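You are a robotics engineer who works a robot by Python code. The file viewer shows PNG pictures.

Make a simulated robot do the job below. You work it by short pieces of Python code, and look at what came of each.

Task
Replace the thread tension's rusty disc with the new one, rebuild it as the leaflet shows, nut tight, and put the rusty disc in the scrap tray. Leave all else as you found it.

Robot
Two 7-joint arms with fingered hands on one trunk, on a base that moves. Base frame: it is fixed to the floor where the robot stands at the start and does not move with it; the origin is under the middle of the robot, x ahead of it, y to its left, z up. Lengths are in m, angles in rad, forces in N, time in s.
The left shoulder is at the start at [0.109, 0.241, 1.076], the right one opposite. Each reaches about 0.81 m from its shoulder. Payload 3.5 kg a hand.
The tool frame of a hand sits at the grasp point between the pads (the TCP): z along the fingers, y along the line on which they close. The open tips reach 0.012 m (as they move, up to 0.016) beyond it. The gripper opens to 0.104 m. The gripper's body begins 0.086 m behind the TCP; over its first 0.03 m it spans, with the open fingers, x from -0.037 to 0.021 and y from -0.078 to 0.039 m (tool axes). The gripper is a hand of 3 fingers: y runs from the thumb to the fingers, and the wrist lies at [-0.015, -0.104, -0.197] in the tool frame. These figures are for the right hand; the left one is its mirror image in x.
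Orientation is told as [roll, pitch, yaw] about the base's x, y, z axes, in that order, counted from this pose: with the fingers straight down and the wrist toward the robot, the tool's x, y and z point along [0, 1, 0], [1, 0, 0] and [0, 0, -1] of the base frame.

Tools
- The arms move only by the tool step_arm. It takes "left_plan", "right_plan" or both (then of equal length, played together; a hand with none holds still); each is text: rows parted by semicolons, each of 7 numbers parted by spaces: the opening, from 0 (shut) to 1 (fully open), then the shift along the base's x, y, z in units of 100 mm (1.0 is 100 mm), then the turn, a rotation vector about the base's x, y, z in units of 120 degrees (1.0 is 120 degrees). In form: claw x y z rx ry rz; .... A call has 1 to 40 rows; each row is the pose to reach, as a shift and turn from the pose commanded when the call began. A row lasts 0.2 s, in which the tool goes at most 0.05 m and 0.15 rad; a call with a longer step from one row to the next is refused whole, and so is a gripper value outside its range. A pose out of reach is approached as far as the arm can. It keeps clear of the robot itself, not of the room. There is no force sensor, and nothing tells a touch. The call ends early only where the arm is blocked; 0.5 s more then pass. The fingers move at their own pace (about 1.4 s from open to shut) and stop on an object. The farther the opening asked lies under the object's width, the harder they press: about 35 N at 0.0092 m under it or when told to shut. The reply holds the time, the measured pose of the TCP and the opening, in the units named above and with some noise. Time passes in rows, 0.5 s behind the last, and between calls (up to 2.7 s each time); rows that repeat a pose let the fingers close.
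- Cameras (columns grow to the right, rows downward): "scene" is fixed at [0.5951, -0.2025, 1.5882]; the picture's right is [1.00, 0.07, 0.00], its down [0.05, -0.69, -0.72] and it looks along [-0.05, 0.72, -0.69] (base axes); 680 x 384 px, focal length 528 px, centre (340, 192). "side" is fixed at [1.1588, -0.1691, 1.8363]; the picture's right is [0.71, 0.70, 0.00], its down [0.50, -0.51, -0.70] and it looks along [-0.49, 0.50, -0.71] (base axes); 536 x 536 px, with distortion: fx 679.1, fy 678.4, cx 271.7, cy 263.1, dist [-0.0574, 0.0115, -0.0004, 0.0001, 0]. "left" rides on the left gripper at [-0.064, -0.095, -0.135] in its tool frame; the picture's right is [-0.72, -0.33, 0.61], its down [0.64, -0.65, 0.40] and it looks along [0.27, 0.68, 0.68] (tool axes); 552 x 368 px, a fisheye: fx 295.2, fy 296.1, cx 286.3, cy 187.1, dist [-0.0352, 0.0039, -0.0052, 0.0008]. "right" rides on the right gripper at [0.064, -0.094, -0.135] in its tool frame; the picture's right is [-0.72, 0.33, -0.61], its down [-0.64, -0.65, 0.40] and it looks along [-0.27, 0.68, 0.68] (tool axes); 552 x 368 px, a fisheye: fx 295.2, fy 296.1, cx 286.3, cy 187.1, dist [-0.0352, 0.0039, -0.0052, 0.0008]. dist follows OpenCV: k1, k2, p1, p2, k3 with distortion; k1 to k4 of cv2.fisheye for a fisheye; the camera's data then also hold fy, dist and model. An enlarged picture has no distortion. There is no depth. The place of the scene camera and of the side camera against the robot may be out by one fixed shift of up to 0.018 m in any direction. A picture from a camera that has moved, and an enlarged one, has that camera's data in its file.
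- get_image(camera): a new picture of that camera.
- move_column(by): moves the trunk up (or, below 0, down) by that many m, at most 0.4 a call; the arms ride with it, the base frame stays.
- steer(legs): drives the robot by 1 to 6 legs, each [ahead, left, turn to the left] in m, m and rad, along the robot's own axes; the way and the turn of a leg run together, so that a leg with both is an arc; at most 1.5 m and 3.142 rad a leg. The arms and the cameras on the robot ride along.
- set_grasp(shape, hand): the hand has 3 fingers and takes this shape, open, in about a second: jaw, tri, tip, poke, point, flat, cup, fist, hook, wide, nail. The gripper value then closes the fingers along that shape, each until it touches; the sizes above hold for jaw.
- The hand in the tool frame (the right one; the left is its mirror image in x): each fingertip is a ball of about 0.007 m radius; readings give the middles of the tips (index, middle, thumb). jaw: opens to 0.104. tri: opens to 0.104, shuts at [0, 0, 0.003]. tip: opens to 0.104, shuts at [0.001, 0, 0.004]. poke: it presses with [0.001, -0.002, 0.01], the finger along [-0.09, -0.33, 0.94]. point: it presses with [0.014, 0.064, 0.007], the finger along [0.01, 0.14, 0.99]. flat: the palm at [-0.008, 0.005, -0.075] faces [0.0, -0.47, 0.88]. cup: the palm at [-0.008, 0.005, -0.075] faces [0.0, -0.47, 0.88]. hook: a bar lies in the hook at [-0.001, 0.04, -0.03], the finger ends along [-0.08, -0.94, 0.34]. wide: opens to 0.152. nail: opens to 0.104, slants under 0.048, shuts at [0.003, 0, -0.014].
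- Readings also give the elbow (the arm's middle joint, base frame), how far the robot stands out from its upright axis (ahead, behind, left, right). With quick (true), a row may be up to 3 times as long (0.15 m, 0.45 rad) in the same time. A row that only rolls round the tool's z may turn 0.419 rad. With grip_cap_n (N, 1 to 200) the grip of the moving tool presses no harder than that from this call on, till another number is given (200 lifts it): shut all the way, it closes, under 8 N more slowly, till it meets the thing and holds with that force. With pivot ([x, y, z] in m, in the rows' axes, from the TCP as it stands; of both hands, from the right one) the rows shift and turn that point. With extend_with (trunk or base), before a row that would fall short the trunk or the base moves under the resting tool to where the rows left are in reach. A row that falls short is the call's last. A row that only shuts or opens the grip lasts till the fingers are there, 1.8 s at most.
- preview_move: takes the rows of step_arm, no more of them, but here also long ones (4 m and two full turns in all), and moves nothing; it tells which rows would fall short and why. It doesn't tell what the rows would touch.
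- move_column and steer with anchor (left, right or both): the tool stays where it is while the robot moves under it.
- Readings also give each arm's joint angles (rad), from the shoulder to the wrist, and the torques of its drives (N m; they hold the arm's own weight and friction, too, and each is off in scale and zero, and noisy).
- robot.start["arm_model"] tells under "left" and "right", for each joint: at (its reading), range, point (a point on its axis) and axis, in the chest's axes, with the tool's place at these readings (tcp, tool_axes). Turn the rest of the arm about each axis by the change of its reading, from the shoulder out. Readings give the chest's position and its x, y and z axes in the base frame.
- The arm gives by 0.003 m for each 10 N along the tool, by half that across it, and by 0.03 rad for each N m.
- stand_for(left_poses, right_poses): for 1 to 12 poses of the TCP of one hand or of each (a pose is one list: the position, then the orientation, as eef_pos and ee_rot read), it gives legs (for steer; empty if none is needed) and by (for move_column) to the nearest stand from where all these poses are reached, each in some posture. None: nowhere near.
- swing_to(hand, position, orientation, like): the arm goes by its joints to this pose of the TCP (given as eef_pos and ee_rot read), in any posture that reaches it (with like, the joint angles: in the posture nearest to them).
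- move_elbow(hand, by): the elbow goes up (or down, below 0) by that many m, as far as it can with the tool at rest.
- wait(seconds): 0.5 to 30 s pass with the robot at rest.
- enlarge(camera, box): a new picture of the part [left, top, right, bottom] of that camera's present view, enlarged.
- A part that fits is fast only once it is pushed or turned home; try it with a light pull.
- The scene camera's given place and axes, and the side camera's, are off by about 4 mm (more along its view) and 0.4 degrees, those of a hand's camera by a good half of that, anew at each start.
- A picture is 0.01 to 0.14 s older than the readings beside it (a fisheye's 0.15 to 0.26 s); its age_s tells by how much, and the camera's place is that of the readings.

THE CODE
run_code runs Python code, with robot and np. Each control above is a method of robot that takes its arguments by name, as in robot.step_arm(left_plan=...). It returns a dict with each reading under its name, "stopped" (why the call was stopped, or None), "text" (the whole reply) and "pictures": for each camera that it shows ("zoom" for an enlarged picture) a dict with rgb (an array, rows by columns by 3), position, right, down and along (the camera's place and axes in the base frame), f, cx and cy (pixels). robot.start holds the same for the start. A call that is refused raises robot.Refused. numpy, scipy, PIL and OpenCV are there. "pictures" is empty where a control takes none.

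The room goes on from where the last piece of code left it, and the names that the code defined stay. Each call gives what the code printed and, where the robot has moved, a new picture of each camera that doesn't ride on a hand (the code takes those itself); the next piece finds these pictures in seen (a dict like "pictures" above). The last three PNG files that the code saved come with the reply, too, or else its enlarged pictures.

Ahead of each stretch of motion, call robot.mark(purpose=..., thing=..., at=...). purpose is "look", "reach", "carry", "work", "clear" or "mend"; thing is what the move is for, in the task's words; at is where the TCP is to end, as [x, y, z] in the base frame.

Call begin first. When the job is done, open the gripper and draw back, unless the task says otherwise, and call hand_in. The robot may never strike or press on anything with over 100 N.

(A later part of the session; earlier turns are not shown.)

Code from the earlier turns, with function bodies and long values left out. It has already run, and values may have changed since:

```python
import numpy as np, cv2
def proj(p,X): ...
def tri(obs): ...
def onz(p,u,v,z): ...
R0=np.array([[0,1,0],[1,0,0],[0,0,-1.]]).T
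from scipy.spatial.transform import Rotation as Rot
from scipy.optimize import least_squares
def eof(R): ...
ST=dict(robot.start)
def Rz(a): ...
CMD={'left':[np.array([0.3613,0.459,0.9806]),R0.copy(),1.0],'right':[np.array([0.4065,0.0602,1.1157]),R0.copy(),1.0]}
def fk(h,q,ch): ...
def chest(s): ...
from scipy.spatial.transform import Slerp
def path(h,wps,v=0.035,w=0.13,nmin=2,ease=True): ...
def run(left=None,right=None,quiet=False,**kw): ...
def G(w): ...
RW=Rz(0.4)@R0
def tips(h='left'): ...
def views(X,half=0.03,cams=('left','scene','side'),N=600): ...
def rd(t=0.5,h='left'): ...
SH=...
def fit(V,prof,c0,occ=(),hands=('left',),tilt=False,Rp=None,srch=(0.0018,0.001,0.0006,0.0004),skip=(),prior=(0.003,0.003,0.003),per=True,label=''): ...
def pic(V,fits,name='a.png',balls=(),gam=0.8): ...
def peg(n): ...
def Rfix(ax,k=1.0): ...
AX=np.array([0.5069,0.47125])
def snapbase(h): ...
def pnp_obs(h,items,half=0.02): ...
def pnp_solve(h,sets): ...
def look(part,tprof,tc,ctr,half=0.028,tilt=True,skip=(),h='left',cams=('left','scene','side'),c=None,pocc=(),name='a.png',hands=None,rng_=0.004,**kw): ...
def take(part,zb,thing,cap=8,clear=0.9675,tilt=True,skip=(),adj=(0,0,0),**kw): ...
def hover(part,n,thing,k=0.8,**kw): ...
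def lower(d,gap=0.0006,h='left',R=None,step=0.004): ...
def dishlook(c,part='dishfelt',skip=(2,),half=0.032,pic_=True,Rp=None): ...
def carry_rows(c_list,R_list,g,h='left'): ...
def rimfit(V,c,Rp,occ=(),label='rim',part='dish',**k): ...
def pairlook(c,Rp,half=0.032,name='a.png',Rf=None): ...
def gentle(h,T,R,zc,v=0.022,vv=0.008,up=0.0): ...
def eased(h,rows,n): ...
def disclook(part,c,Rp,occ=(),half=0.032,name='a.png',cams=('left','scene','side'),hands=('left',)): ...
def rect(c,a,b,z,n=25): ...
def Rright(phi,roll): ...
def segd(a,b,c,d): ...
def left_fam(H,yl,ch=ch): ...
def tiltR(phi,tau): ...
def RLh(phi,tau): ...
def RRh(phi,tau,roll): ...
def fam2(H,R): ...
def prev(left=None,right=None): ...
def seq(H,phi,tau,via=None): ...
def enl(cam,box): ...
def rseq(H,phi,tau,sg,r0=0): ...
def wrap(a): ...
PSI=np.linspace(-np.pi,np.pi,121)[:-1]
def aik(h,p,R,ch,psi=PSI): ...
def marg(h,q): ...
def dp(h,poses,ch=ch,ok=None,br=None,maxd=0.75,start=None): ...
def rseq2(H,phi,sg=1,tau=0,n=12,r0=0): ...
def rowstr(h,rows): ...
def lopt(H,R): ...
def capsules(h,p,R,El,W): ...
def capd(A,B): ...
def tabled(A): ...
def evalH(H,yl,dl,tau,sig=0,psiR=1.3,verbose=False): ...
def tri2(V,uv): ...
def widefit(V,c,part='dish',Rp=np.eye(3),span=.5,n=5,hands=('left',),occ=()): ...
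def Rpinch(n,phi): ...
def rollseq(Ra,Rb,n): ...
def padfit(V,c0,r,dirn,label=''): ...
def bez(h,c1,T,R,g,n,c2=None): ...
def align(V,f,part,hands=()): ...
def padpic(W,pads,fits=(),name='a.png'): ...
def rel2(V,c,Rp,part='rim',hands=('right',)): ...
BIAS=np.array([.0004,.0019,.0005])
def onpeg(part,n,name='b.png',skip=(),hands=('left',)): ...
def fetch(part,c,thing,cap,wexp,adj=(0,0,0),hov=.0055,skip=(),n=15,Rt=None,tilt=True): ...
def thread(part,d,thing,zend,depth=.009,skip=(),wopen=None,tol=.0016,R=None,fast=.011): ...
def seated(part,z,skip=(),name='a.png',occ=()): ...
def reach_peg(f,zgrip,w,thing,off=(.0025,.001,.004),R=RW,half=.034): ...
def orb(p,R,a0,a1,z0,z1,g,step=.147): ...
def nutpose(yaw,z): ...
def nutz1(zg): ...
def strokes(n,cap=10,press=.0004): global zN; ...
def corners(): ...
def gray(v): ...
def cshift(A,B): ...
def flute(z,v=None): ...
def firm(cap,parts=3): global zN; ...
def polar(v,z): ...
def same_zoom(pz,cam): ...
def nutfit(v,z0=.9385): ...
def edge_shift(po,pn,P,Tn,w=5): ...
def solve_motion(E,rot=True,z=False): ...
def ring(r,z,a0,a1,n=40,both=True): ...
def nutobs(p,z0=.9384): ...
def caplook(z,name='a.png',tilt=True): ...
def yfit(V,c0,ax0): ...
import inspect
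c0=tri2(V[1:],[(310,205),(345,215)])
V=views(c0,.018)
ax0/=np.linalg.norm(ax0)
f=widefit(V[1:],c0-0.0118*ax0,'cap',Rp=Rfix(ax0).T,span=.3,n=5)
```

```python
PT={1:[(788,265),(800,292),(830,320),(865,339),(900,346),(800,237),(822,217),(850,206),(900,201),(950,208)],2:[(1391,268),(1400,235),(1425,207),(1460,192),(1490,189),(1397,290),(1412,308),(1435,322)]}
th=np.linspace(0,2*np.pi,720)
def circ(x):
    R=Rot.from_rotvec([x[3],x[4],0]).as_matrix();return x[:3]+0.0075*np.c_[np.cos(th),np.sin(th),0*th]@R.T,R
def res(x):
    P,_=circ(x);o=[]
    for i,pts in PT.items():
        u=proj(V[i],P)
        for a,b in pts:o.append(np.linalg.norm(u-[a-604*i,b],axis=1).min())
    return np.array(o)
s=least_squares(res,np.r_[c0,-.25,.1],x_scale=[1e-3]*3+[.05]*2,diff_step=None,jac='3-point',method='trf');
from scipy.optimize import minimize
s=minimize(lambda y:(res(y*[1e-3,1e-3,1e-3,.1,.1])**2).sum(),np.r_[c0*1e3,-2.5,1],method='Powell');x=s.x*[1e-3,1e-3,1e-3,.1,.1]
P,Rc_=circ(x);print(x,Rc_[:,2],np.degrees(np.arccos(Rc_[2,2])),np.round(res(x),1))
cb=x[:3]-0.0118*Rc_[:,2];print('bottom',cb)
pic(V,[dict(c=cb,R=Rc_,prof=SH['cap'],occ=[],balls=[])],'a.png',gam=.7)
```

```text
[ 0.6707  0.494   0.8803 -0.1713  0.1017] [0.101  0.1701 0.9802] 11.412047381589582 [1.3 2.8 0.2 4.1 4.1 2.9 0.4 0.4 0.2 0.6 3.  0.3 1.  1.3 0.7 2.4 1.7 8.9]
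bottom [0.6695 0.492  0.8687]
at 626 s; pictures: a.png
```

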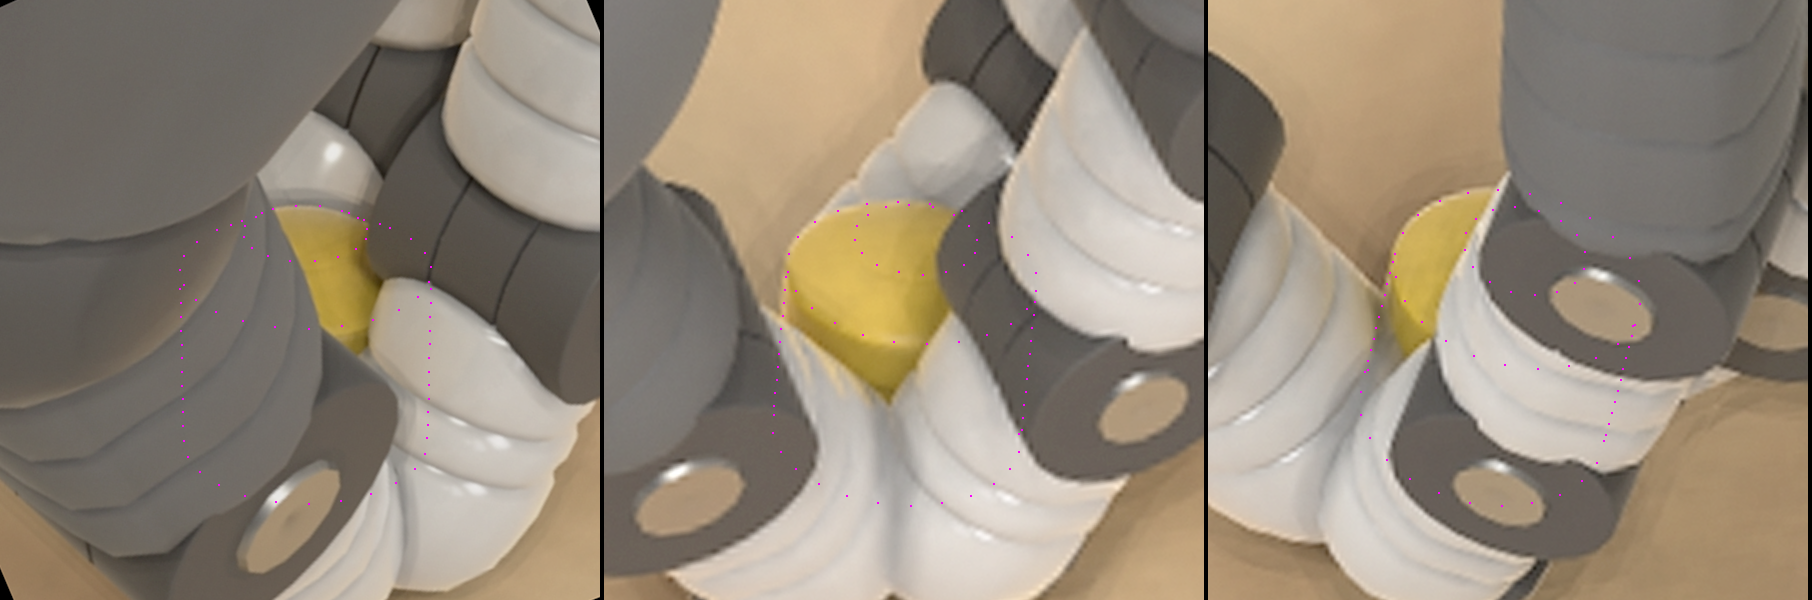

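```python
p,R,g=CMD['left'];p1=p+[0,0.0005,-0.002]
Rm=Slerp([0,1],Rot.from_matrix(np.array([R,RW])))(0.5).as_matrix()
robot.mark(purpose='mend',thing='yellow cap: stand it on the board to grip it anew',at=list(p1))
run([(p1,R,0.0),(p1,R,G(.006)),(p1,R,G(.012)),(p1,R,G(.018)),(p1,R,G(.022)),(p1+[0,.001,0],Rm,G(.025)),(p1+[0,.002,0],RW,G(.028))],quiet=True,grip_cap_n=200);rd()
V=views(np.array([0.6695,0.492,0.866]),.028);pic(V,[],'a.png');print(ST['left_fingertips'],ST['left_width'])
```

```text
left t 629.5 pos [0.6684 0.4877 0.8723] err mm [-0.7  0.6 -0.2] rot [-0.001, -0.001, 0.396] rerr [-0.001 -0.001 -0.004] w 0.0285
   tips [[-0.0059, 0.0213, 0.0045], [0.0111, 0.0209, 0.0042], [0.0011, -0.0217, 0.0026]] 
   q [1.405, 0.01, 0.88, 1.223, 2.576, 1.426, 2.658] tq [15.41, 1.32, -3.84, 2.61, 0.43, -0.63, -0.07] elbow [0.3909, 0.2654, 0.971] ey 0.086
[[-0.0059, 0.0213, 0.0045], [0.0111, 0.0209, 0.0042], [0.0011, -0.0217, 0.0026]] 0.0285
at 630 s; pictures: scene, side, a.png
```

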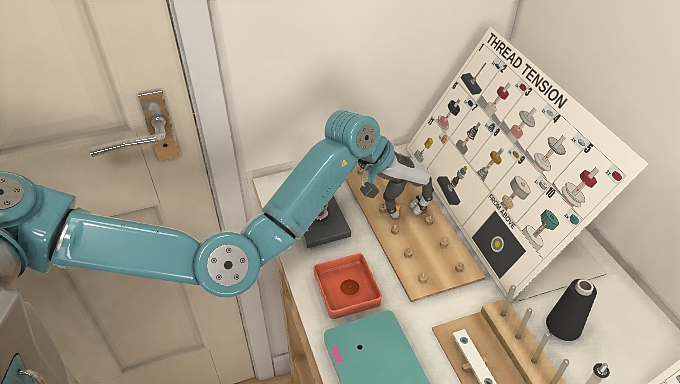

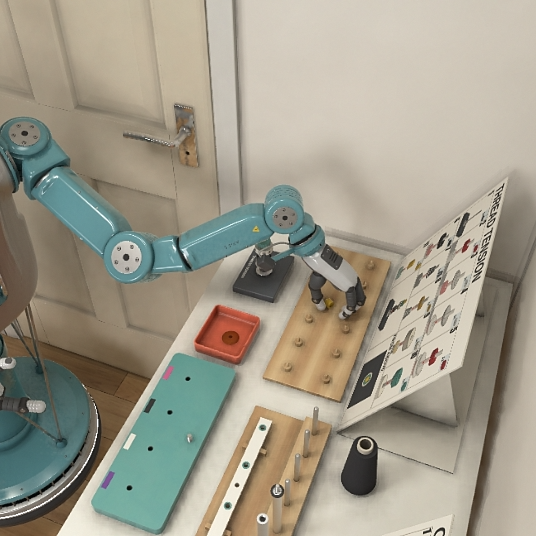

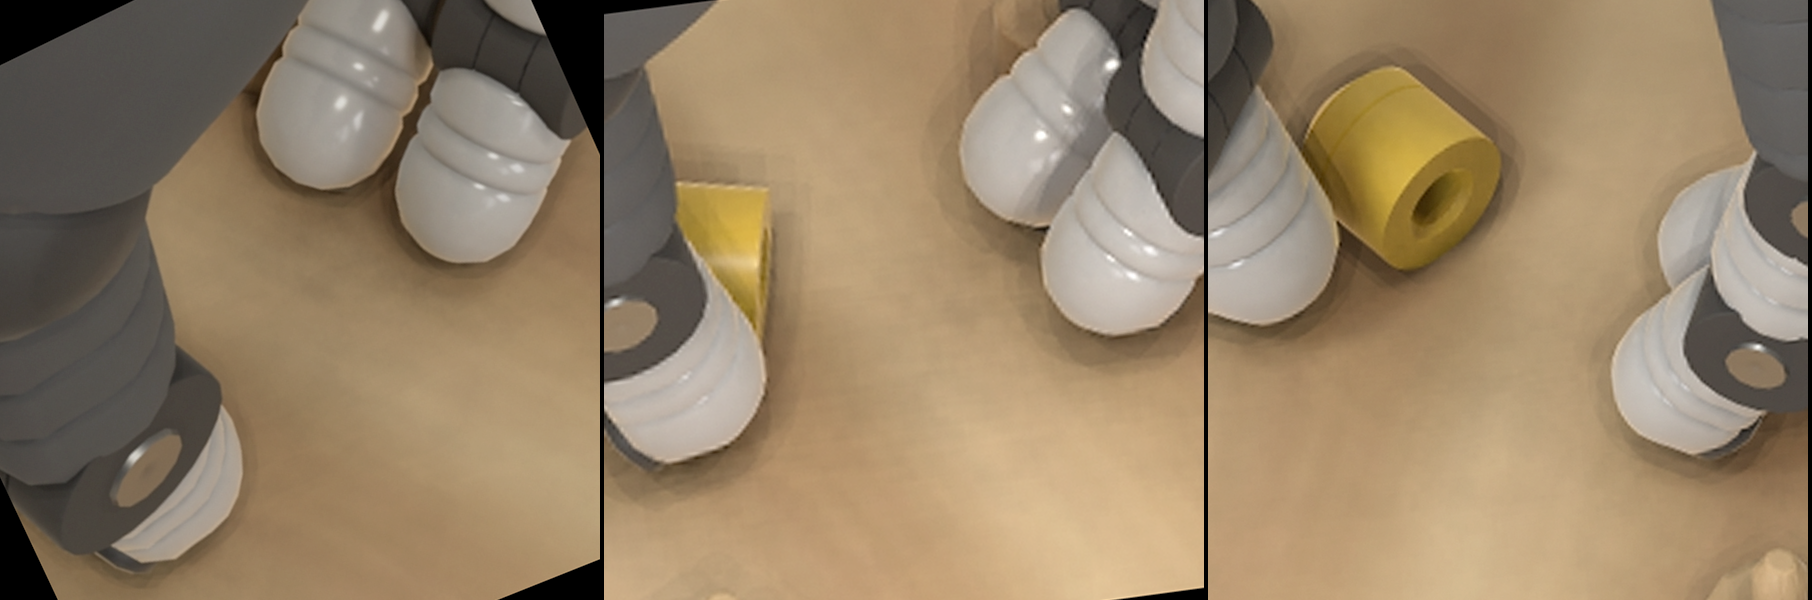

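```python
c1=tri2(V[1:],[(162,268),(232,200)]);print(c1)
V=views(c1+[-.006,0,0],.02,('scene','side'))
ax=np.array([-1,0.0,0]);Rp=Rot.from_rotvec([0,-np.pi/2,0]).as_matrix()
f=fit(V,SH['cap'],np.r_[c1[:2],0.865],Rp=Rp,tilt=True,per=True,hands=(),srch=(.0015,.001,.0005,.0004),label='cap lying')
pic(V,[f],'a.png');print(f['R'][:,2]);print([np.round((t+BIAS)*1e3,1) for t in tips()])
for n in['N1','N2','N3','N4','F1','F2','F3','F4']:
    try: print(n,peg(n))
    except Exception as e: print(n,e)
```

```text
[0.6571 0.4981 0.8657]
cap lying c [657.04 498.42 865.28] axis [-0.982  0.188  0.004] inl 91%  scene(-0.00,0.04|88% 59) side(0.00,-0.01|91% 87)
[-0.9821  0.1885  0.0038]
[array([690.7, 492.4, 868.3]), array([683.8, 507.9, 868.6]), array([648.4, 482.2, 870.2])]
N1 'N1'
N2 'N2'
N3 'N3'
N4 'N4'
F1 'F1'
F2 'F2'
F3 'F3'
F4 'F4'
at 632 s; pictures: a.png
```

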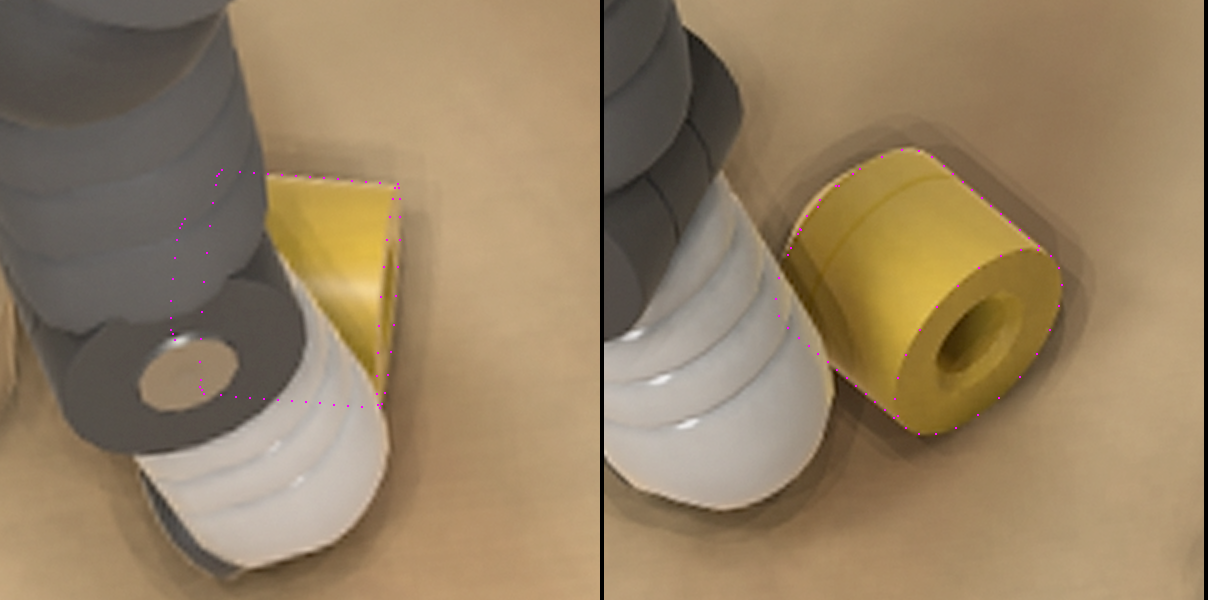

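```python
FC=f
chn=chest(ST);print(chn[0])
a_=FC['R'][:,2].copy();a_[2]=0;a_/=np.linalg.norm(a_);YP=np.arctan2(-a_[0],a_[1]);print('pick yaw',YP)
mid=FC['c']+0.0065*a_
def Rlean(yaw,l):
    "lean l>0: hand lies toward its -x side"
    return Rz(yaw)@R0@Rot.from_rotvec([0,l,0]).as_matrix()
print(np.round(Rlean(0,1.57),2))
def post(P,R,lab):
    o=aik('left',P,R,chn)
    if o is None: print(lab,'none');return
    q,El,W=o;m=marg('left',q);s=lab+' W %s'%np.round(W,2)
    for b in range(4):
        j=m[b].argmax()
        if m[b,j]>0: 
            ok=m[b]>0.05
            s+='\n     b%d m%.2f q%s el%s psi %s'%(b,m[b,j],np.round(q[b,j],2),np.round(El[j],2),(np.round(PSI[ok].min(),2),np.round(PSI[ok].max(),2)) if ok.any() else '')
    print(s)
for l in(0,-.26,-.5):
    R=Rlean(YP,l);post(mid-R@[-.003,0,-.014],R,'pick lean %.2f'%l)
for l in(1.57,1.3,1.07):
  for y in(-.5,0,.4,.8,1.2):
    R=Rlean(y,l);post(np.r_[AX,.97]-R@[-.003,0,-.014],R,'stud lean %.2f yaw %.1f'%(l,y))
```

```text
[ 0.0894 -0.0008  1.0812]
pick yaw 1.3811674008698902
[[ 0.  1.  0.]
 [ 0.  0.  1.]
 [ 1.  0. -0.]]
pick lean 0.00 W [0.61 0.4  1.05]
     b0 m0.58 q[ 1.97  0.78 -1.98  1.06  1.16 -1.43  1.72] el[0.34 0.43 1.1 ] psi (np.float64(-2.3), np.float64(2.3))
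     b1 m0.58 q[ 1.97  0.78 -1.98  1.06 -1.98  1.43 -1.42] el[0.34 0.43 1.1 ] psi (np.float64(-2.57), np.float64(2.3))
     b2 m0.13 q[-1.03  2.43  0.84  1.06  1.38 -1.3   1.77] el[0.35 0.42 1.13] psi (np.float64(2.04), np.float64(2.36))
     b3 m0.13 q[-1.03  2.43  0.84  1.06 -1.77  1.3  -1.38] el[0.35 0.42 1.13] psi (np.float64(2.04), np.float64(2.36))
pick lean -0.26 W [0.57 0.41 1.04]
     b0 m0.69 q[ 1.93  0.98 -1.88  1.34  0.98 -1.31  1.98] el[0.3  0.47 1.09] psi (np.float64(-2.51), np.float64(2.2))
     b1 m0.69 q[ 1.93  0.98 -1.88  1.34 -2.17  1.31 -1.16] el[0.3  0.47 1.09] psi (np.float64(-2.57), np.float64(2.2))
     b2 m0.26 q[-0.88  2.31  0.66  1.34  1.25 -1.07  2.1 ] el[0.31 0.45 1.15] psi (np.float64(1.94), np.float64(2.57))
     b3 m0.26 q[-0.88  2.31  0.66  1.34 -1.89  1.07 -1.04] el[0.31 0.45 1.15] psi (np.float64(1.94), np.float64(2.57))
pick lean -0.50 W [0.53 0.42 1.02]
     b0 m0.80 q[ 1.76  1.12 -1.68  1.52  0.75 -1.21  2.18] el[0.27 0.5  1.06] psi (np.float64(-2.57), np.float64(2.15))
     b1 m0.55 q[ 1.99  1.09 -2.    1.52 -2.31  1.13 -0.88] el[0.27 0.5  1.09] psi (np.float64(-2.57), np.float64(2.15))
     b2 m0.34 q[-0.81  2.21  0.57  1.52  0.99 -0.92  2.45] el[0.29 0.47 1.15] psi (np.float64(1.88), np.float64(2.67))
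     b3 m0.34 q[-0.81  2.21  0.57  1.52 -2.15  0.92 -0.69] el[0.29 0.47 1.15] psi (np.float64(1.88), np.float64(2.67))
stud lean 1.57 yaw -0.5 W [0.33 0.36 0.99]
     b0 m0.11 q[ 2.31 -0.26  2.43  2.4   0.18 -1.58  2.32] el[0.38 0.18 1.2 ] psi (np.float64(-2.46), np.float64(1.73))
     b1 m0.08 q[-0.89  1.54  0.77  2.4   2.78  1.27 -2.89] el[0.13 0.54 1.06] psi (np.float64(1.68), np.float64(1.73))
     b2 m0.11 q[ 2.25  1.6  -2.37  2.4  -0.36 -1.27  0.25] el[0.13 0.54 1.06] psi (np.float64(1.73), np.float64(2.78))
     b3 m0.08 q[ 2.25  1.6  -2.37  2.4   2.78  1.27 -2.89] el[0.13 0.54 1.06] psi (np.float64(1.73), np.float64(2.15))
stud lean 1.57 yaw 0.0 W [0.4  0.29 0.99]
     b0 m0.29 q[ 0.52 -0.09  0.24  2.22 -0.89 -0.98 -1.17] el[0.21 0.22 0.79] psi (np.float64(-0.47), np.float64(1.57))
     b1 m0.29 q[ 0.52 -0.09  0.24  2.22  2.25  0.98  1.98] el[0.21 0.22 0.79] psi (np.float64(-0.47), np.float64(1.2))
     b2 m0.13 q[-0.62  2.4   0.3   2.22  0.41 -1.88  0.93] el[0.3  0.44 1.2 ] psi (np.float64(2.15), np.float64(2.51))
     b3 m0.13 q[-0.6   2.44  0.26  2.22 -2.7   1.86 -2.16] el[0.3  0.43 1.21] psi (np.float64(2.3), np.float64(2.51))
stud lean 1.57 yaw 0.4 W [0.48 0.26 0.99]
     b0 m0.53 q[ 0.69  0.15 -0.04  1.9  -1.27 -1.48 -0.76] el[0.26 0.28 0.82] psi (np.float64(-0.47), np.float64(0.79))
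     b1 m0.53 q[ 0.69  0.15 -0.04  1.9   1.87  1.48  2.38] el[0.26 0.28 0.82] psi (np.float64(-0.47), np.float64(0.79))
     b2 m0.00 q[-0.78  2.54  0.47  1.9   0.82 -2.01  0.94] el[0.34 0.4  1.19] psi 
     b3 m0.00 q[-0.78  2.54  0.47  1.9  -2.32  2.01 -2.2 ] el[0.34 0.4  1.19] psi 
stud lean 1.57 yaw 0.8 W [0.57 0.27 0.99]
     b0 m0.40 q[ 0.92  0.01  0.09  1.49 -1.66 -1.61 -0.59] el[0.32 0.24 0.86] psi (np.float64(-0.63), np.float64(0.42))
     b1 m0.40 q[0.92 0.01 0.09 1.49 1.48 1.61 2.56] el[0.32 0.24 0.86] psi (np.float64(-0.63), np.float64(0.42))
stud lean 1.57 yaw 1.2 W [0.64 0.31 0.99]
     b0 m0.27 q[ 1.28 -0.13  0.6   0.95 -2.2  -1.72 -0.25] el[0.38 0.22 0.94] psi (np.float64(-2.46), np.float64(-0.05))
     b1 m0.20 q[ 1.97 -0.21  2.34  0.95 -0.59  1.59 -2.67] el[0.41 0.2  1.1 ] psi (np.float64(-2.46), np.float64(-0.05))
stud lean 1.30 yaw -0.5 W [0.33 0.37 1.04]
     b0 m0.11 q[ 2.58 -0.15  2.46  2.41 -0.14 -1.3   2.33] el[0.34 0.21 1.27] psi (np.float64(-2.67), np.float64(1.62))
     b2 m0.11 q[ 2.49  1.68 -2.37  2.41  0.07 -1.17  0.12] el[0.11 0.54 1.05] psi (np.float64(1.57), np.float64(2.72))
stud lean 1.30 yaw 0.0 W [0.4  0.3  1.04]
     b0 m0.26 q[ 0.67 -0.1   0.29  2.25 -0.74 -1.27 -1.23] el[0.26 0.22 0.81] psi (np.float64(-0.47), np.float64(1.99))
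     b1 m0.26 q[ 0.67 -0.1   0.29  2.25  2.4   1.27  1.91] el[0.26 0.22 0.81] psi (np.float64(-0.47), np.float64(1.99))
     b2 m0.26 q[-0.52  2.17  0.44  2.25  0.46 -1.73  0.82] el[0.25 0.48 1.19] psi (np.float64(1.78), np.float64(2.51))
     b3 m0.26 q[-0.44  2.3   0.3   2.25 -2.61  1.66 -2.2 ] el[0.26 0.46 1.22] psi (np.float64(1.94), np.float64(2.51))
stud lean 1.30 yaw 0.4 W [0.48 0.27 1.04]
     b0 m0.45 q[ 0.79  0.05  0.08  1.96 -1.16 -1.54 -0.8 ] el[0.29 0.26 0.83] psi (np.float64(-0.47), np.float64(0.58))
     b1 m0.45 q[0.79 0.05 0.08 1.96 1.98 1.54 2.34] el[0.29 0.26 0.83] psi (np.float64(-0.47), np.float64(0.58))
     b2 m0.13 q[-0.66  2.43  0.52  1.96  0.89 -1.87  1.  ] el[0.31 0.42 1.2 ] psi (np.float64(2.2), np.float64(2.41))
     b3 m0.13 q[-0.66  2.43  0.52  1.96 -2.25  1.87 -2.14] el[0.31 0.42 1.2 ] psi (np.float64(2.2), np.float64(2.41))
stud lean 1.30 yaw 0.8 W [0.56 0.28 1.04]
     b0 m0.35 q[ 1.   -0.05  0.18  1.57 -1.55 -1.64 -0.56] el[0.33 0.23 0.87] psi (np.float64(-0.63), np.float64(0.26))
     b1 m0.35 q[ 1.   -0.05  0.18  1.57  1.59  1.64  2.59] el[0.33 0.23 0.87] psi (np.float64(-0.63), np.float64(0.26))
stud lean 1.30 yaw 1.2 W [0.63 0.31 1.04]
     b0 m0.26 q[ 1.3  -0.13  0.54  1.08 -1.99 -1.75 -0.22] el[0.38 0.21 0.95] psi (np.float64(-2.46), np.float64(-0.16))
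     b1 m0.17 q[ 2.12 -0.23  2.38  1.08 -0.49  1.44 -2.53] el[0.4  0.19 1.14] psi (np.float64(-2.46), np.float64(-0.16))
stud lean 1.07 yaw -0.5 W [0.34 0.39 1.07]
     b0 m0.16 q[ 2.71 -0.13  2.4   2.35 -0.42 -1.04  2.54] el[0.32 0.22 1.3 ] psi (np.float64(-2.83), np.float64(1.52))
     b1 m0.16 q[ 2.61 -0.23  2.31  2.35  2.7   1.11 -0.44] el[0.33 0.19 1.27] psi (np.float64(-2.83), np.float64(1.2))
     b2 m0.16 q[ 2.63  1.7  -2.34  2.35  0.45 -1.13  0.  ] el[0.11 0.54 1.05] psi (np.float64(1.41), np.float64(2.67))
     b3 m0.12 q[ 0.82  1.73 -0.66  2.35 -2.73  1.03 -2.88] el[0.11 0.54 1.11] psi (np.float64(1.68), np.float64(1.99))
stud lean 1.07 yaw 0.0 W [0.4  0.32 1.07]
     b0 m0.27 q[ 0.81 -0.09  0.36  2.24 -0.64 -1.5  -1.24] el[0.29 0.22 0.84] psi (np.float64(-0.58), np.float64(1.88))
     b1 m0.27 q[ 0.81 -0.09  0.36  2.24  2.5   1.5   1.9 ] el[0.29 0.22 0.84] psi (np.float64(-0.58), np.float64(1.88))
     b2 m0.27 q[-0.84  1.86  1.02  2.24  0.48 -1.71  0.54] el[0.21 0.52 1.11] psi (np.float64(1.68), np.float64(2.57))
     b3 m0.27 q[-0.47  1.99  0.57  2.24 -2.57  1.61 -2.43] el[0.22 0.51 1.16] psi (np.float64(1.68), np.float64(2.57))
stud lean 1.07 yaw 0.4 W [0.47 0.29 1.07]
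     b0 m0.39 q[ 0.88 -0.    0.18  1.99 -1.05 -1.62 -0.82] el[0.31 0.24 0.85] psi (np.float64(-0.52), np.float64(2.09))
     b1 m0.39 q[ 0.88 -0.    0.18  1.99  2.09  1.62  2.32] el[0.31 0.24 0.85] psi (np.float64(-0.52), np.float64(2.09))
     b2 m0.24 q[-0.56  2.32  0.55  1.99  0.95 -1.76  1.02] el[0.28 0.45 1.21] psi (np.float64(1.94), np.float64(2.46))
     b3 m0.24 q[-0.56  2.32  0.55  1.99 -2.2   1.76 -2.12] el[0.28 0.45 1.21] psi (np.float64(1.94), np.float64(2.46))
stud lean 1.07 yaw 0.8 W [0.54 0.29 1.07]
     b0 m0.31 q[ 1.05 -0.06  0.23  1.64 -1.43 -1.69 -0.54] el[0.34 0.23 0.89] psi (np.float64(-0.63), np.float64(2.25))
     b1 m0.31 q[ 1.05 -0.06  0.23  1.64  1.71  1.69  2.61] el[0.34 0.23 0.89] psi (np.float64(-0.63), np.float64(2.25))
     b2 m0.08 q[-0.72  2.46  0.64  1.64  1.21 -1.92  1.1 ] el[0.32 0.42 1.2 ] psi (np.float64(2.25), np.float64(2.3))
     b3 m0.08 q[-0.72  2.46  0.64  1.64 -1.93  1.92 -2.04] el[0.32 0.42 1.2 ] psi (np.float64(2.25), np.float64(2.3))
stud lean 1.07 yaw 1.2 W [0.61 0.32 1.07]
     b0 m0.25 q[ 1.31 -0.14  0.53  1.22 -1.84 -1.75 -0.19] el[0.38 0.21 0.95] psi (np.float64(-2.46), np.float64(-0.21))
     b1 m0.14 q[ 2.23 -0.26  2.38  1.22 -0.37  1.28 -2.46] el[0.39 0.18 1.18] psi (np.float64(-2.46), np.float64(-0.21))
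at 632 s; pictures: none, as the robot has not moved
```

```python
def fam(P,R,lab,b=1,lo=-1.3,hi=1.3,st=4):
    q,El,W=aik('left',P,R,chn);m=marg('left',q);print(lab,np.round(W,2))
    for j in range(0,len(PSI),st):
        if lo<PSI[j]<hi: print('   psi %.2f m %.2f'%(PSI[j],m[b,j]),np.round(q[b,j],2),np.round(El[j],2))
fam(CMD['left'][0],RW,'now')
for y,l in((YP,0),(YP,-.3),(YP,-.52),(1.1,0)):
    R=Rlean(y,l);fam(mid-R@[-.003,0,-.014],R,'pick yaw %.2f lean %.2f'%(y,l),lo=-2.6,hi=1.6,st=5)
```

```text
now [0.57 0.46 1.07]
   psi -1.26 m 0.29 [ 1.64 -0.11  1.29  1.22  2.24  1.23  2.45] [0.41 0.23 1.03]
   psi -1.05 m 0.33 [ 1.53 -0.07  1.11  1.22  2.38  1.33  2.54] [0.4  0.24 1.  ]
   psi -0.84 m 0.33 [ 1.43 -0.01  0.93  1.22  2.53  1.4   2.63] [0.39 0.26 0.98]
   psi -0.63 m 0.18 [1.35 0.07 0.76 1.22 2.68 1.47 2.74] [0.38 0.28 0.96]
   psi -0.42 m 0.02 [1.27 0.16 0.59 1.22 2.84 1.51 2.86] [0.37 0.3  0.94]
   psi -0.21 m -0.14 [1.22 0.26 0.43 1.22 3.01 1.54 2.98] [0.36 0.33 0.93]
   psi 0.00 m -0.25 [ 1.18  0.37  0.26  1.22 -3.11  1.55  3.1 ] [0.35 0.35 0.93]
   psi 0.21 m -0.08 [ 1.15  0.48  0.1   1.22 -2.95  1.53 -3.06] [0.34 0.38 0.93]
   psi 0.42 m 0.06 [ 1.15  0.6  -0.08  1.22 -2.78  1.5  -2.94] [0.32 0.41 0.94]
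   psi 0.63 m 0.18 [ 1.18  0.71 -0.27  1.22 -2.63  1.45 -2.82] [0.31 0.43 0.96]
   psi 0.84 m 0.28 [ 1.23  0.82 -0.48  1.22 -2.47  1.38 -2.72] [0.3  0.45 0.98]
   psi 1.05 m 0.38 [ 1.34  0.91 -0.73  1.22 -2.33  1.29 -2.63] [0.3  0.47 1.  ]
   psi 1.26 m 0.46 [ 1.49  0.98 -1.03  1.22 -2.19  1.2  -2.54] [0.29 0.48 1.03]
pick yaw 1.38 lean 0.00 [0.61 0.4  1.05]
   psi -2.36 m 0.24 [ 2.12 -0.06  2.33  1.06  0.28  0.7  -2.1 ] [0.4  0.24 1.15]
   psi -2.09 m 0.27 [ 2.02 -0.13  2.09  1.06  0.64  0.76 -2.29] [0.41 0.23 1.12]
   psi -1.83 m 0.22 [ 1.9  -0.18  1.84  1.06  0.96  0.86 -2.42] [0.41 0.21 1.09]
   psi -1.57 m 0.20 [ 1.78 -0.2   1.59  1.06  1.23  0.98 -2.5 ] [0.41 0.21 1.06]
   psi -1.31 m 0.22 [ 1.65 -0.18  1.33  1.06  1.47  1.11 -2.53] [0.41 0.21 1.03]
   psi -1.05 m 0.26 [ 1.53 -0.14  1.08  1.06  1.69  1.25 -2.53] [0.4  0.22 1.  ]
   psi -0.79 m 0.33 [ 1.42 -0.07  0.84  1.06  1.91  1.38 -2.5 ] [0.39 0.24 0.98]
   psi -0.52 m 0.43 [ 1.34  0.03  0.61  1.06  2.12  1.51 -2.44] [0.39 0.26 0.96]
   psi -0.26 m 0.39 [ 1.28  0.14  0.39  1.06  2.35  1.61 -2.36] [0.38 0.29 0.95]
   psi 0.00 m 0.28 [ 1.24  0.26  0.17  1.06  2.58  1.7  -2.25] [0.37 0.32 0.94]
   psi 0.26 m 0.04 [ 1.23  0.39 -0.06  1.06  2.82  1.76 -2.12] [0.36 0.35 0.95]
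   psi 0.52 m -0.21 [ 1.26  0.51 -0.3   1.06  3.07  1.78 -1.99] [0.35 0.38 0.96]
   psi 0.79 m -0.09 [ 1.32  0.63 -0.56  1.06 -2.96  1.78 -1.85] [0.34 0.4  0.98]
   psi 1.05 m 0.15 [ 1.43  0.72 -0.86  1.06 -2.71  1.73 -1.72] [0.34 0.42 1.  ]
   psi 1.31 m 0.34 [ 1.58  0.79 -1.19  1.06 -2.47  1.66 -1.6 ] [0.34 0.43 1.03]
   psi 1.57 m 0.44 [ 1.76  0.81 -1.55  1.06 -2.24  1.57 -1.5 ] [0.34 0.44 1.06]
pick yaw 1.38 lean -0.30 [0.56 0.41 1.03]
   psi -2.36 m 0.24 [ 2.2  -0.11  2.33  1.37  0.84  0.32 -2.48] [0.4  0.23 1.17]
   psi -2.09 m 0.19 [ 2.07 -0.21  2.1   1.37  1.25  0.47 -2.71] [0.4  0.2  1.13]
   psi -1.83 m 0.13 [ 1.92 -0.27  1.86  1.37  1.5   0.63 -2.77] [0.41 0.19 1.1 ]
   psi -1.57 m 0.10 [ 1.75 -0.3   1.6   1.37  1.69  0.81 -2.77] [0.4  0.18 1.05]
   psi -1.31 m 0.12 [ 1.59 -0.28  1.35  1.37  1.86  0.97 -2.72] [0.4  0.18 1.01]
   psi -1.05 m 0.17 [ 1.43 -0.23  1.1   1.37  2.02  1.13 -2.65] [0.39 0.2  0.97]
   psi -0.79 m 0.26 [ 1.3  -0.14  0.87  1.37  2.19  1.28 -2.56] [0.38 0.22 0.94]
   psi -0.52 m 0.38 [ 1.19 -0.02  0.65  1.37  2.36  1.41 -2.44] [0.37 0.25 0.92]
   psi -0.26 m 0.32 [ 1.1   0.11  0.45  1.37  2.54  1.52 -2.31] [0.35 0.29 0.9 ]
   psi 0.00 m 0.12 [ 1.05  0.26  0.25  1.37  2.74  1.61 -2.16] [0.33 0.33 0.89]
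   psi 0.26 m -0.09 [ 1.02  0.42  0.05  1.37  2.95  1.66 -1.99] [0.32 0.36 0.9 ]
   psi 0.52 m -0.26 [ 1.03  0.58 -0.16  1.37 -3.12  1.67 -1.82] [0.31 0.4  0.92]
   psi 0.79 m -0.05 [ 1.09  0.73 -0.4   1.37 -2.91  1.65 -1.65] [0.3  0.43 0.94]
   psi 1.05 m 0.16 [ 1.21  0.87 -0.7   1.37 -2.7   1.59 -1.49] [0.29 0.46 0.97]
   psi 1.31 m 0.35 [ 1.41  0.97 -1.07  1.37 -2.51  1.5  -1.34] [0.29 0.47 1.01]
   psi 1.57 m 0.54 [ 1.69  1.02 -1.51  1.37 -2.33  1.39 -1.21] [0.29 0.48 1.05]
pick yaw 1.38 lean -0.52 [0.53 0.42 1.02]
   psi -2.36 m 0.23 [ 2.2  -0.12  2.34  1.53  2.02  0.25  2.75] [0.4  0.22 1.17]
   psi -2.09 m 0.01 [ 2.06 -0.23  2.12  1.53  1.98  0.43  2.99] [0.4  0.2  1.13]
   psi -1.83 m -0.13 [ 1.9  -0.3   1.88  1.53  2.02  0.6  -3.13] [0.4  0.18 1.09]
   psi -1.57 m 0.01 [ 1.72 -0.33  1.63  1.53  2.1   0.76 -2.99] [0.4  0.17 1.04]
   psi -1.31 m 0.08 [ 1.53 -0.32  1.37  1.53  2.19  0.92 -2.86] [0.39 0.17 1.  ]
   psi -1.05 m 0.14 [ 1.36 -0.26  1.13  1.53  2.29  1.07 -2.72] [0.38 0.19 0.95]
   psi -0.79 m 0.23 [ 1.21 -0.17  0.9   1.53  2.42  1.2  -2.57] [0.37 0.21 0.92]
   psi -0.52 m 0.31 [ 1.08 -0.05  0.69  1.53  2.55  1.32 -2.42] [0.35 0.24 0.89]
   psi -0.26 m 0.16 [ 0.99  0.1   0.5   1.53  2.7   1.41 -2.25] [0.33 0.28 0.87]
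   psi 0.00 m 0.00 [ 0.92  0.26  0.31  1.53  2.86  1.48 -2.07] [0.31 0.32 0.87]
   psi 0.26 m -0.16 [ 0.87  0.43  0.13  1.53  3.03  1.52 -1.89] [0.29 0.37 0.87]
   psi 0.52 m -0.22 [ 0.87  0.6  -0.06  1.53 -3.08  1.52 -1.7 ] [0.28 0.41 0.89]
   psi 0.79 m -0.05 [ 0.91  0.77 -0.28  1.53 -2.91  1.49 -1.51] [0.27 0.44 0.92]
   psi 1.05 m 0.11 [ 1.01  0.93 -0.56  1.53 -2.75  1.44 -1.33] [0.26 0.47 0.95]
   psi 1.31 m 0.27 [ 1.23  1.06 -0.94  1.53 -2.6   1.35 -1.16] [0.26 0.49 1.  ]
   psi 1.57 m 0.40 [ 1.59  1.13 -1.45  1.53 -2.46  1.24 -1.  ] [0.26 0.5  1.04]
pick yaw 1.10 lean 0.00 [0.59 0.41 1.05]
   psi -2.36 m 0.25 [ 2.17 -0.07  2.32  1.21  0.58  0.49 -2.63] [0.4  0.24 1.16]
   psi -2.09 m 0.16 [ 2.05 -0.15  2.08  1.21  0.98  0.6  -2.84] [0.41 0.22 1.13]
   psi -1.83 m 0.05 [ 1.92 -0.21  1.84  1.21  1.27  0.74 -2.95] [0.41 0.2  1.1 ]
   psi -1.57 m 0.01 [ 1.78 -0.23  1.59  1.21  1.51  0.89 -2.99] [0.41 0.2  1.06]
   psi -1.31 m 0.02 [ 1.63 -0.21  1.34  1.21  1.72  1.04 -2.98] [0.41 0.2  1.03]
   psi -1.05 m 0.06 [ 1.49 -0.16  1.09  1.21  1.91  1.19 -2.94] [0.4  0.22 0.99]
   psi -0.79 m 0.13 [ 1.37 -0.08  0.86  1.21  2.1   1.33 -2.87] [0.39 0.24 0.96]
   psi -0.52 m 0.22 [ 1.28  0.02  0.64  1.21  2.3   1.45 -2.78] [0.38 0.26 0.94]
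   psi -0.26 m 0.34 [ 1.2   0.15  0.42  1.21  2.5   1.56 -2.66] [0.37 0.3  0.93]
   psi 0.00 m 0.14 [ 1.16  0.28  0.21  1.21  2.72  1.64 -2.53] [0.35 0.33 0.92]
   psi 0.26 m -0.08 [ 1.14  0.42 -0.    1.21  2.94  1.68 -2.38] [0.34 0.36 0.93]
   psi 0.52 m -0.25 [ 1.16  0.56 -0.23  1.21 -3.11  1.7  -2.23] [0.33 0.4  0.94]
   psi 0.79 m -0.02 [ 1.22  0.7  -0.49  1.21 -2.88  1.67 -2.08] [0.32 0.42 0.96]
   psi 1.05 m 0.20 [ 1.34  0.81 -0.79  1.21 -2.66  1.62 -1.93] [0.31 0.44 0.99]
   psi 1.31 m 0.42 [ 1.52  0.9  -1.14  1.21 -2.45  1.53 -1.81] [0.31 0.46 1.03]
   psi 1.57 m 0.59 [ 1.75  0.93 -1.54  1.21 -2.24  1.42 -1.7 ] [0.31 0.46 1.06]
at 632 s; pictures: none, as the robot has not moved
```

```python
S_=robot.get_image(camera='scene')['pictures']['scene'];D_=robot.get_image(camera='side')['pictures']['side']
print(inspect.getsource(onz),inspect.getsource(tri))
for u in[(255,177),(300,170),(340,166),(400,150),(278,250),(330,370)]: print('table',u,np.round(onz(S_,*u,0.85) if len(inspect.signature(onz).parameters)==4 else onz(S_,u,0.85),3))
for a,b in[((490,27),(508,178)),((649,162),(472,363)),((507,297),(345,425))]: print('leaflet',np.round(tri2([S_,D_],[a,b]),3))
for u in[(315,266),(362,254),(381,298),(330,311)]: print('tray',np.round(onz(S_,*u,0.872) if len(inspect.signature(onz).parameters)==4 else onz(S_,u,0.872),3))
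V=views(mid,.11,('scene','side'),N=800);pic(V,[],'a.png')
print(ST['trunk travel left (down, up)'])
```

```text
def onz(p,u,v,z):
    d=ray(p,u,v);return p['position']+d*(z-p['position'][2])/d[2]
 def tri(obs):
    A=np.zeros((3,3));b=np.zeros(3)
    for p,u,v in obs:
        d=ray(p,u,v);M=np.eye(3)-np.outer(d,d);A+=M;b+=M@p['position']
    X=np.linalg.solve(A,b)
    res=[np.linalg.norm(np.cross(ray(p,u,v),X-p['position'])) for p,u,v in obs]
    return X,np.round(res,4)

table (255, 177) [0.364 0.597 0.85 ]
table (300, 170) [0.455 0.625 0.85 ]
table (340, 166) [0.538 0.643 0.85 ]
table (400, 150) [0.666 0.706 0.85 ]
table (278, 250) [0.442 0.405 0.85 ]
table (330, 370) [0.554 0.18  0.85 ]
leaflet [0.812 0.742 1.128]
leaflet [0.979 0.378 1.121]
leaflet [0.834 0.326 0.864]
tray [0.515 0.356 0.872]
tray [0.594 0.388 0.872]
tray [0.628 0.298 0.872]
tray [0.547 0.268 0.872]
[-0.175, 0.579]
at 635 s; pictures: a.png
```

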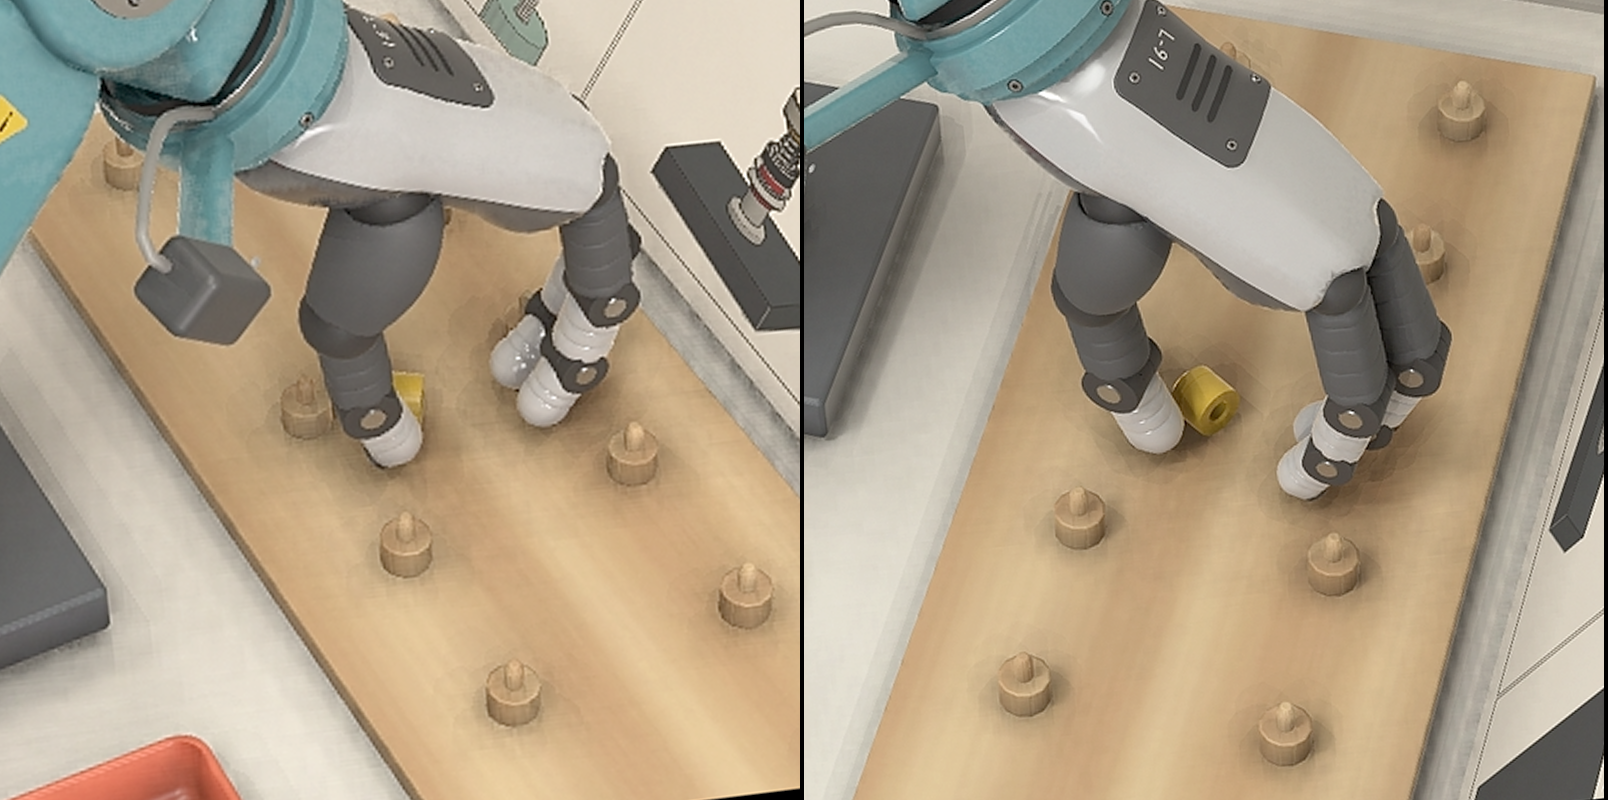

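```python
PG={k:onz(V[0],*u,0.8666) for k,u in dict(N2=(305,404),N3=(405,541),N4=(513,686),F3=(632,451),F4=(746,593),N1=(123,160)).items()}
PG['F2']=PG['F3']+PG['N2']-PG['N3'];PG['F1']=PG['F3']+PG['N1']-PG['N3'];PT=PG
RP=Rlean(YP,0)
for k,v in PG.items(): print(k,np.round(v,4),np.round(RP.T@(v-mid)*1e3,1))
HP=np.array([[0,0,0],[0,-.068,0],[0,.074,0],[.028,.03,-.03],[0,-.078,-.09],[0,.04,-.1],[-.08,-.11,-.14],[-.064,-.095,-.115]])
def clear(p,R):
    X=p+HP@R.T
    wall=((X[:,:2]-[.364,.597])@[.34,-.94]).min()
    s=X[:,:2]@[-.909,-.417];leaf=((s-(-.894-(X[:,2]-.864)*.586))*.863).min()
    return wall,leaf,X[:,2].min()
def simsw(qa,qb):
    P=[fk('left',np.array(qa)+(np.array(qb)-qa)*t,chn) for t in np.linspace(0,1,41)];X=np.array([p[0] for p in P]);a,b=X[0],X[-1]
    t=np.clip((X-a)@(b-a)/((b-a)@(b-a)),0,1);dev=np.linalg.norm(X-a-t[:,None]*(b-a),axis=1).max()
    c=np.array([clear(p[0],p[1]) for p in P]).min(0)
    print('A',np.round(a,3),np.round(eof(P[0][1]),2),'B',np.round(b,3),np.round(eof(P[-1][1]),2),'dev %.3f sink %.3f wall %.2f leaf %.2f zmin %.2f'%(dev,min(a[2],b[2])-X[:,2].min(),*c));return P
def qof(P,R,psi,b): 
    q,El,W=aik('left',P,R,chn,np.array([psi]));return q[b,0]
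qL=qof(CMD['left'][0]+[0,0,.09],RW,-.8,1);qH=qof(mid+[0,0,.09]-RP@[-.003,0,-.014],RP,-.55,0);print(np.round(qL,2),np.round(qH,2))
simsw(qL,qH)
for a6,b6 in((.75,-.75),(.3,qH[5]),(qL[5],-.3),(1.0,-.5),(.5,-1.0)):
    qa=qL.copy();qb=qH.copy();qa[5]=a6;qb[5]=b6;simsw(qa,qb)
```

```text
N2 [0.6246 0.4987 0.8666] [25.4 -5.9 -1.3]
N3 [0.6478 0.4458 0.8666] [ -7.4 -53.4  -1.3]
N4 [0.6712 0.3937 0.8666] [ -40.2 -100.2   -1.3]
F3 [0.7117 0.4738 0.8666] [-64.9 -13.9  -1.3]
F4 [0.735  0.4204 0.8666] [-97.8 -61.9  -1.3]
N1 [0.5775 0.6033 0.8666] [91.4 88.  -1.3]
F2 [0.6885 0.5267 0.8666] [-32.1  33.7  -1.3]
F1 [0.6414 0.6313 0.8666] [ 33.9 127.6  -1.3]
[1.59 0.05 0.82 1.17 2.48 1.56 2.68] [ 1.52  0.04  0.59  1.03 -1.08 -1.62  0.62]
A [0.669 0.487 0.962] [ 0.  -0.   0.4] B [0.648 0.5   0.941] [0.   0.   1.38] dev 0.347 sink 0.000 wall 0.01 leaf 0.03 zmin 0.94
A [0.73  0.595 1.086] [ 0.25 -0.74  0.53] B [0.762 0.556 1.079] [-0.35 -0.75  1.2 ] dev 0.221 sink 0.000 wall 0.03 leaf 0.07 zmin 1.03
A [0.719 0.623 1.182] [ 0.45 -1.16  0.49] B [0.648 0.5   0.941] [0.   0.   1.38] dev 0.228 sink 0.000 wall 0.05 leaf 0.02 zmin 0.94
A [0.669 0.487 0.962] [ 0.  -0.   0.4] B [0.789 0.535 1.171] [-0.61 -1.15  1.25] dev 0.264 sink 0.001 wall -0.02 leaf 0.06 zmin 0.96
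A [0.721 0.568 1.039] [ 0.17 -0.51  0.51] B [0.781 0.548 1.13 ] [-0.47 -0.97  1.2 ] dev 0.221 sink 0.000 wall 0.02 leaf 0.05 zmin 1.01
A [0.728 0.614 1.139] [ 0.34 -0.97  0.53] B [0.736 0.553 1.03 ] [-0.25 -0.53  1.23] dev 0.188 sink 0.000 wall 0.04 leaf 0.05 zmin 1.00
at 635 s; pictures: none, as the robot has not moved
```

```python
for dA,dB,a6,b6 in(((-.02,-.13,-.01),(-.03,-.09,0),.45,-.85),((-.03,-.12,-.02),(-.04,-.07,0),.4,-.95),((-.04,-.14,-.03),(-.05,-.09,-.01),.5,-.8),((-.04,-.12,-.03),(-.05,-.08,-.01),.35,-1.0)):
    qa=qof(CMD['left'][0]+[0,0,.09]+dA,Rz(-.15)@RW,-.75,1);qb=qof(mid+[0,0,.09]+dB-RP@[-.003,0,-.014],Rz(-.1)@RP,-.55,0);qa[5]=a6;qb[5]=b6;print(np.round(qa,2),np.round(qb,2));P=simsw(qa,qb)
```

```text
[ 1.43 -0.26  0.7   1.55  2.48  0.45  2.63] [ 1.36 -0.2   0.52  1.44 -1.14 -0.85  0.45]
A [0.711 0.494 1.171] [ 0.5  -1.15  0.35] B [0.72  0.476 1.09 ] [-0.27 -0.83  1.15] dev 0.172 sink 0.000 wall 0.14 leaf 0.14 zmin 1.04
[ 1.4  -0.25  0.72  1.6   2.5   0.4   2.59] [ 1.35 -0.16  0.54  1.47 -1.12 -0.95  0.4 ]
A [0.692 0.512 1.172] [ 0.57 -1.19  0.34] B [0.696 0.501 1.07 ] [-0.22 -0.75  1.17] dev 0.171 sink 0.000 wall 0.12 leaf 0.13 zmin 1.02
[ 1.35 -0.31  0.69  1.68  2.49  0.5   2.59] [ 1.3  -0.22  0.51  1.56 -1.14 -0.8   0.4 ]
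A [0.688 0.488 1.142] [ 0.5  -1.11  0.38] B [0.697 0.483 1.095] [-0.26 -0.9   1.17] dev 0.184 sink 0.000 wall 0.13 leaf 0.16 zmin 1.04
[ 1.36 -0.26  0.72  1.66  2.51  0.35  2.57] [ 1.31 -0.2   0.52  1.55 -1.12 -1.    0.39]
A [0.674 0.517 1.173] [ 0.64 -1.23  0.32] B [0.681 0.491 1.052] [-0.2  -0.71  1.18] dev 0.174 sink 0.000 wall 0.12 leaf 0.14 zmin 1.01
at 635 s; pictures: none, as the robot has not moved
```

```python
qa=qof(CMD['left'][0]+[-.03,-.12,.07],Rz(-.15)@RW,-.75,1);qb=qof(mid+[-.04,-.07,.09]-RP@[-.003,0,-.014],Rz(-.1)@RP,-.55,0);qa[5]=.4;qb[5]=-.95
pA,RA=fk('left',qa,chn)[:2];RA=Rot.from_matrix(RA).as_matrix()
p,R,g=CMD['left'];up_=[(p+[0,-.0003*k,z],R,g) for k,z in enumerate((.004,.012,.026),1)]
sv_=CMD['left'];CMD['left']=list(up_[-1]);l=path('left',[(np.array([.672,.492,.99]),Slerp([0,1],Rot.from_matrix(np.array([R,RA])))(.28).as_matrix(),.5),(pA,RA,1.0)],v=.04,w=.135);CMD['left']=sv_
print(len(l),prev(up_+l))
robot.mark(purpose='mend',thing='yellow cap: lift the hand to turn the wrist over for the lying cap',at=list(pA))
r=run(up_+l);chn=chest(ST);P=simsw(np.array(ST['left_joint angles']),qb)
```

```text
12 every row is in reach
left t 640.6 pos [0.6921 0.5123 1.1718] err mm [0.6 0.8 0.1] rot [0.566, -1.188, 0.343] rerr [-0.002  0.    -0.004] w 0.0941
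   tips [[-0.0061, 0.0594, 0.0015], [0.0109, 0.0594, 0.0021], [0.0006, -0.0588, 0.0009]] 
   q [1.262, -0.037, 0.429, 1.599, 2.363, 0.583, 3.03] tq [14.48, 0.74, -2.38, 2.83, 0.1, -1.05, 0.0] elbow [0.3805, 0.2431, 0.938] ey 0.070
A [0.692 0.511 1.172] [ 0.56 -1.19  0.35] B [0.696 0.501 1.071] [-0.22 -0.75  1.17] dev 0.178 sink 0.000 wall 0.12 leaf 0.14 zmin 1.02
at 641 s; pictures: scene, side
```

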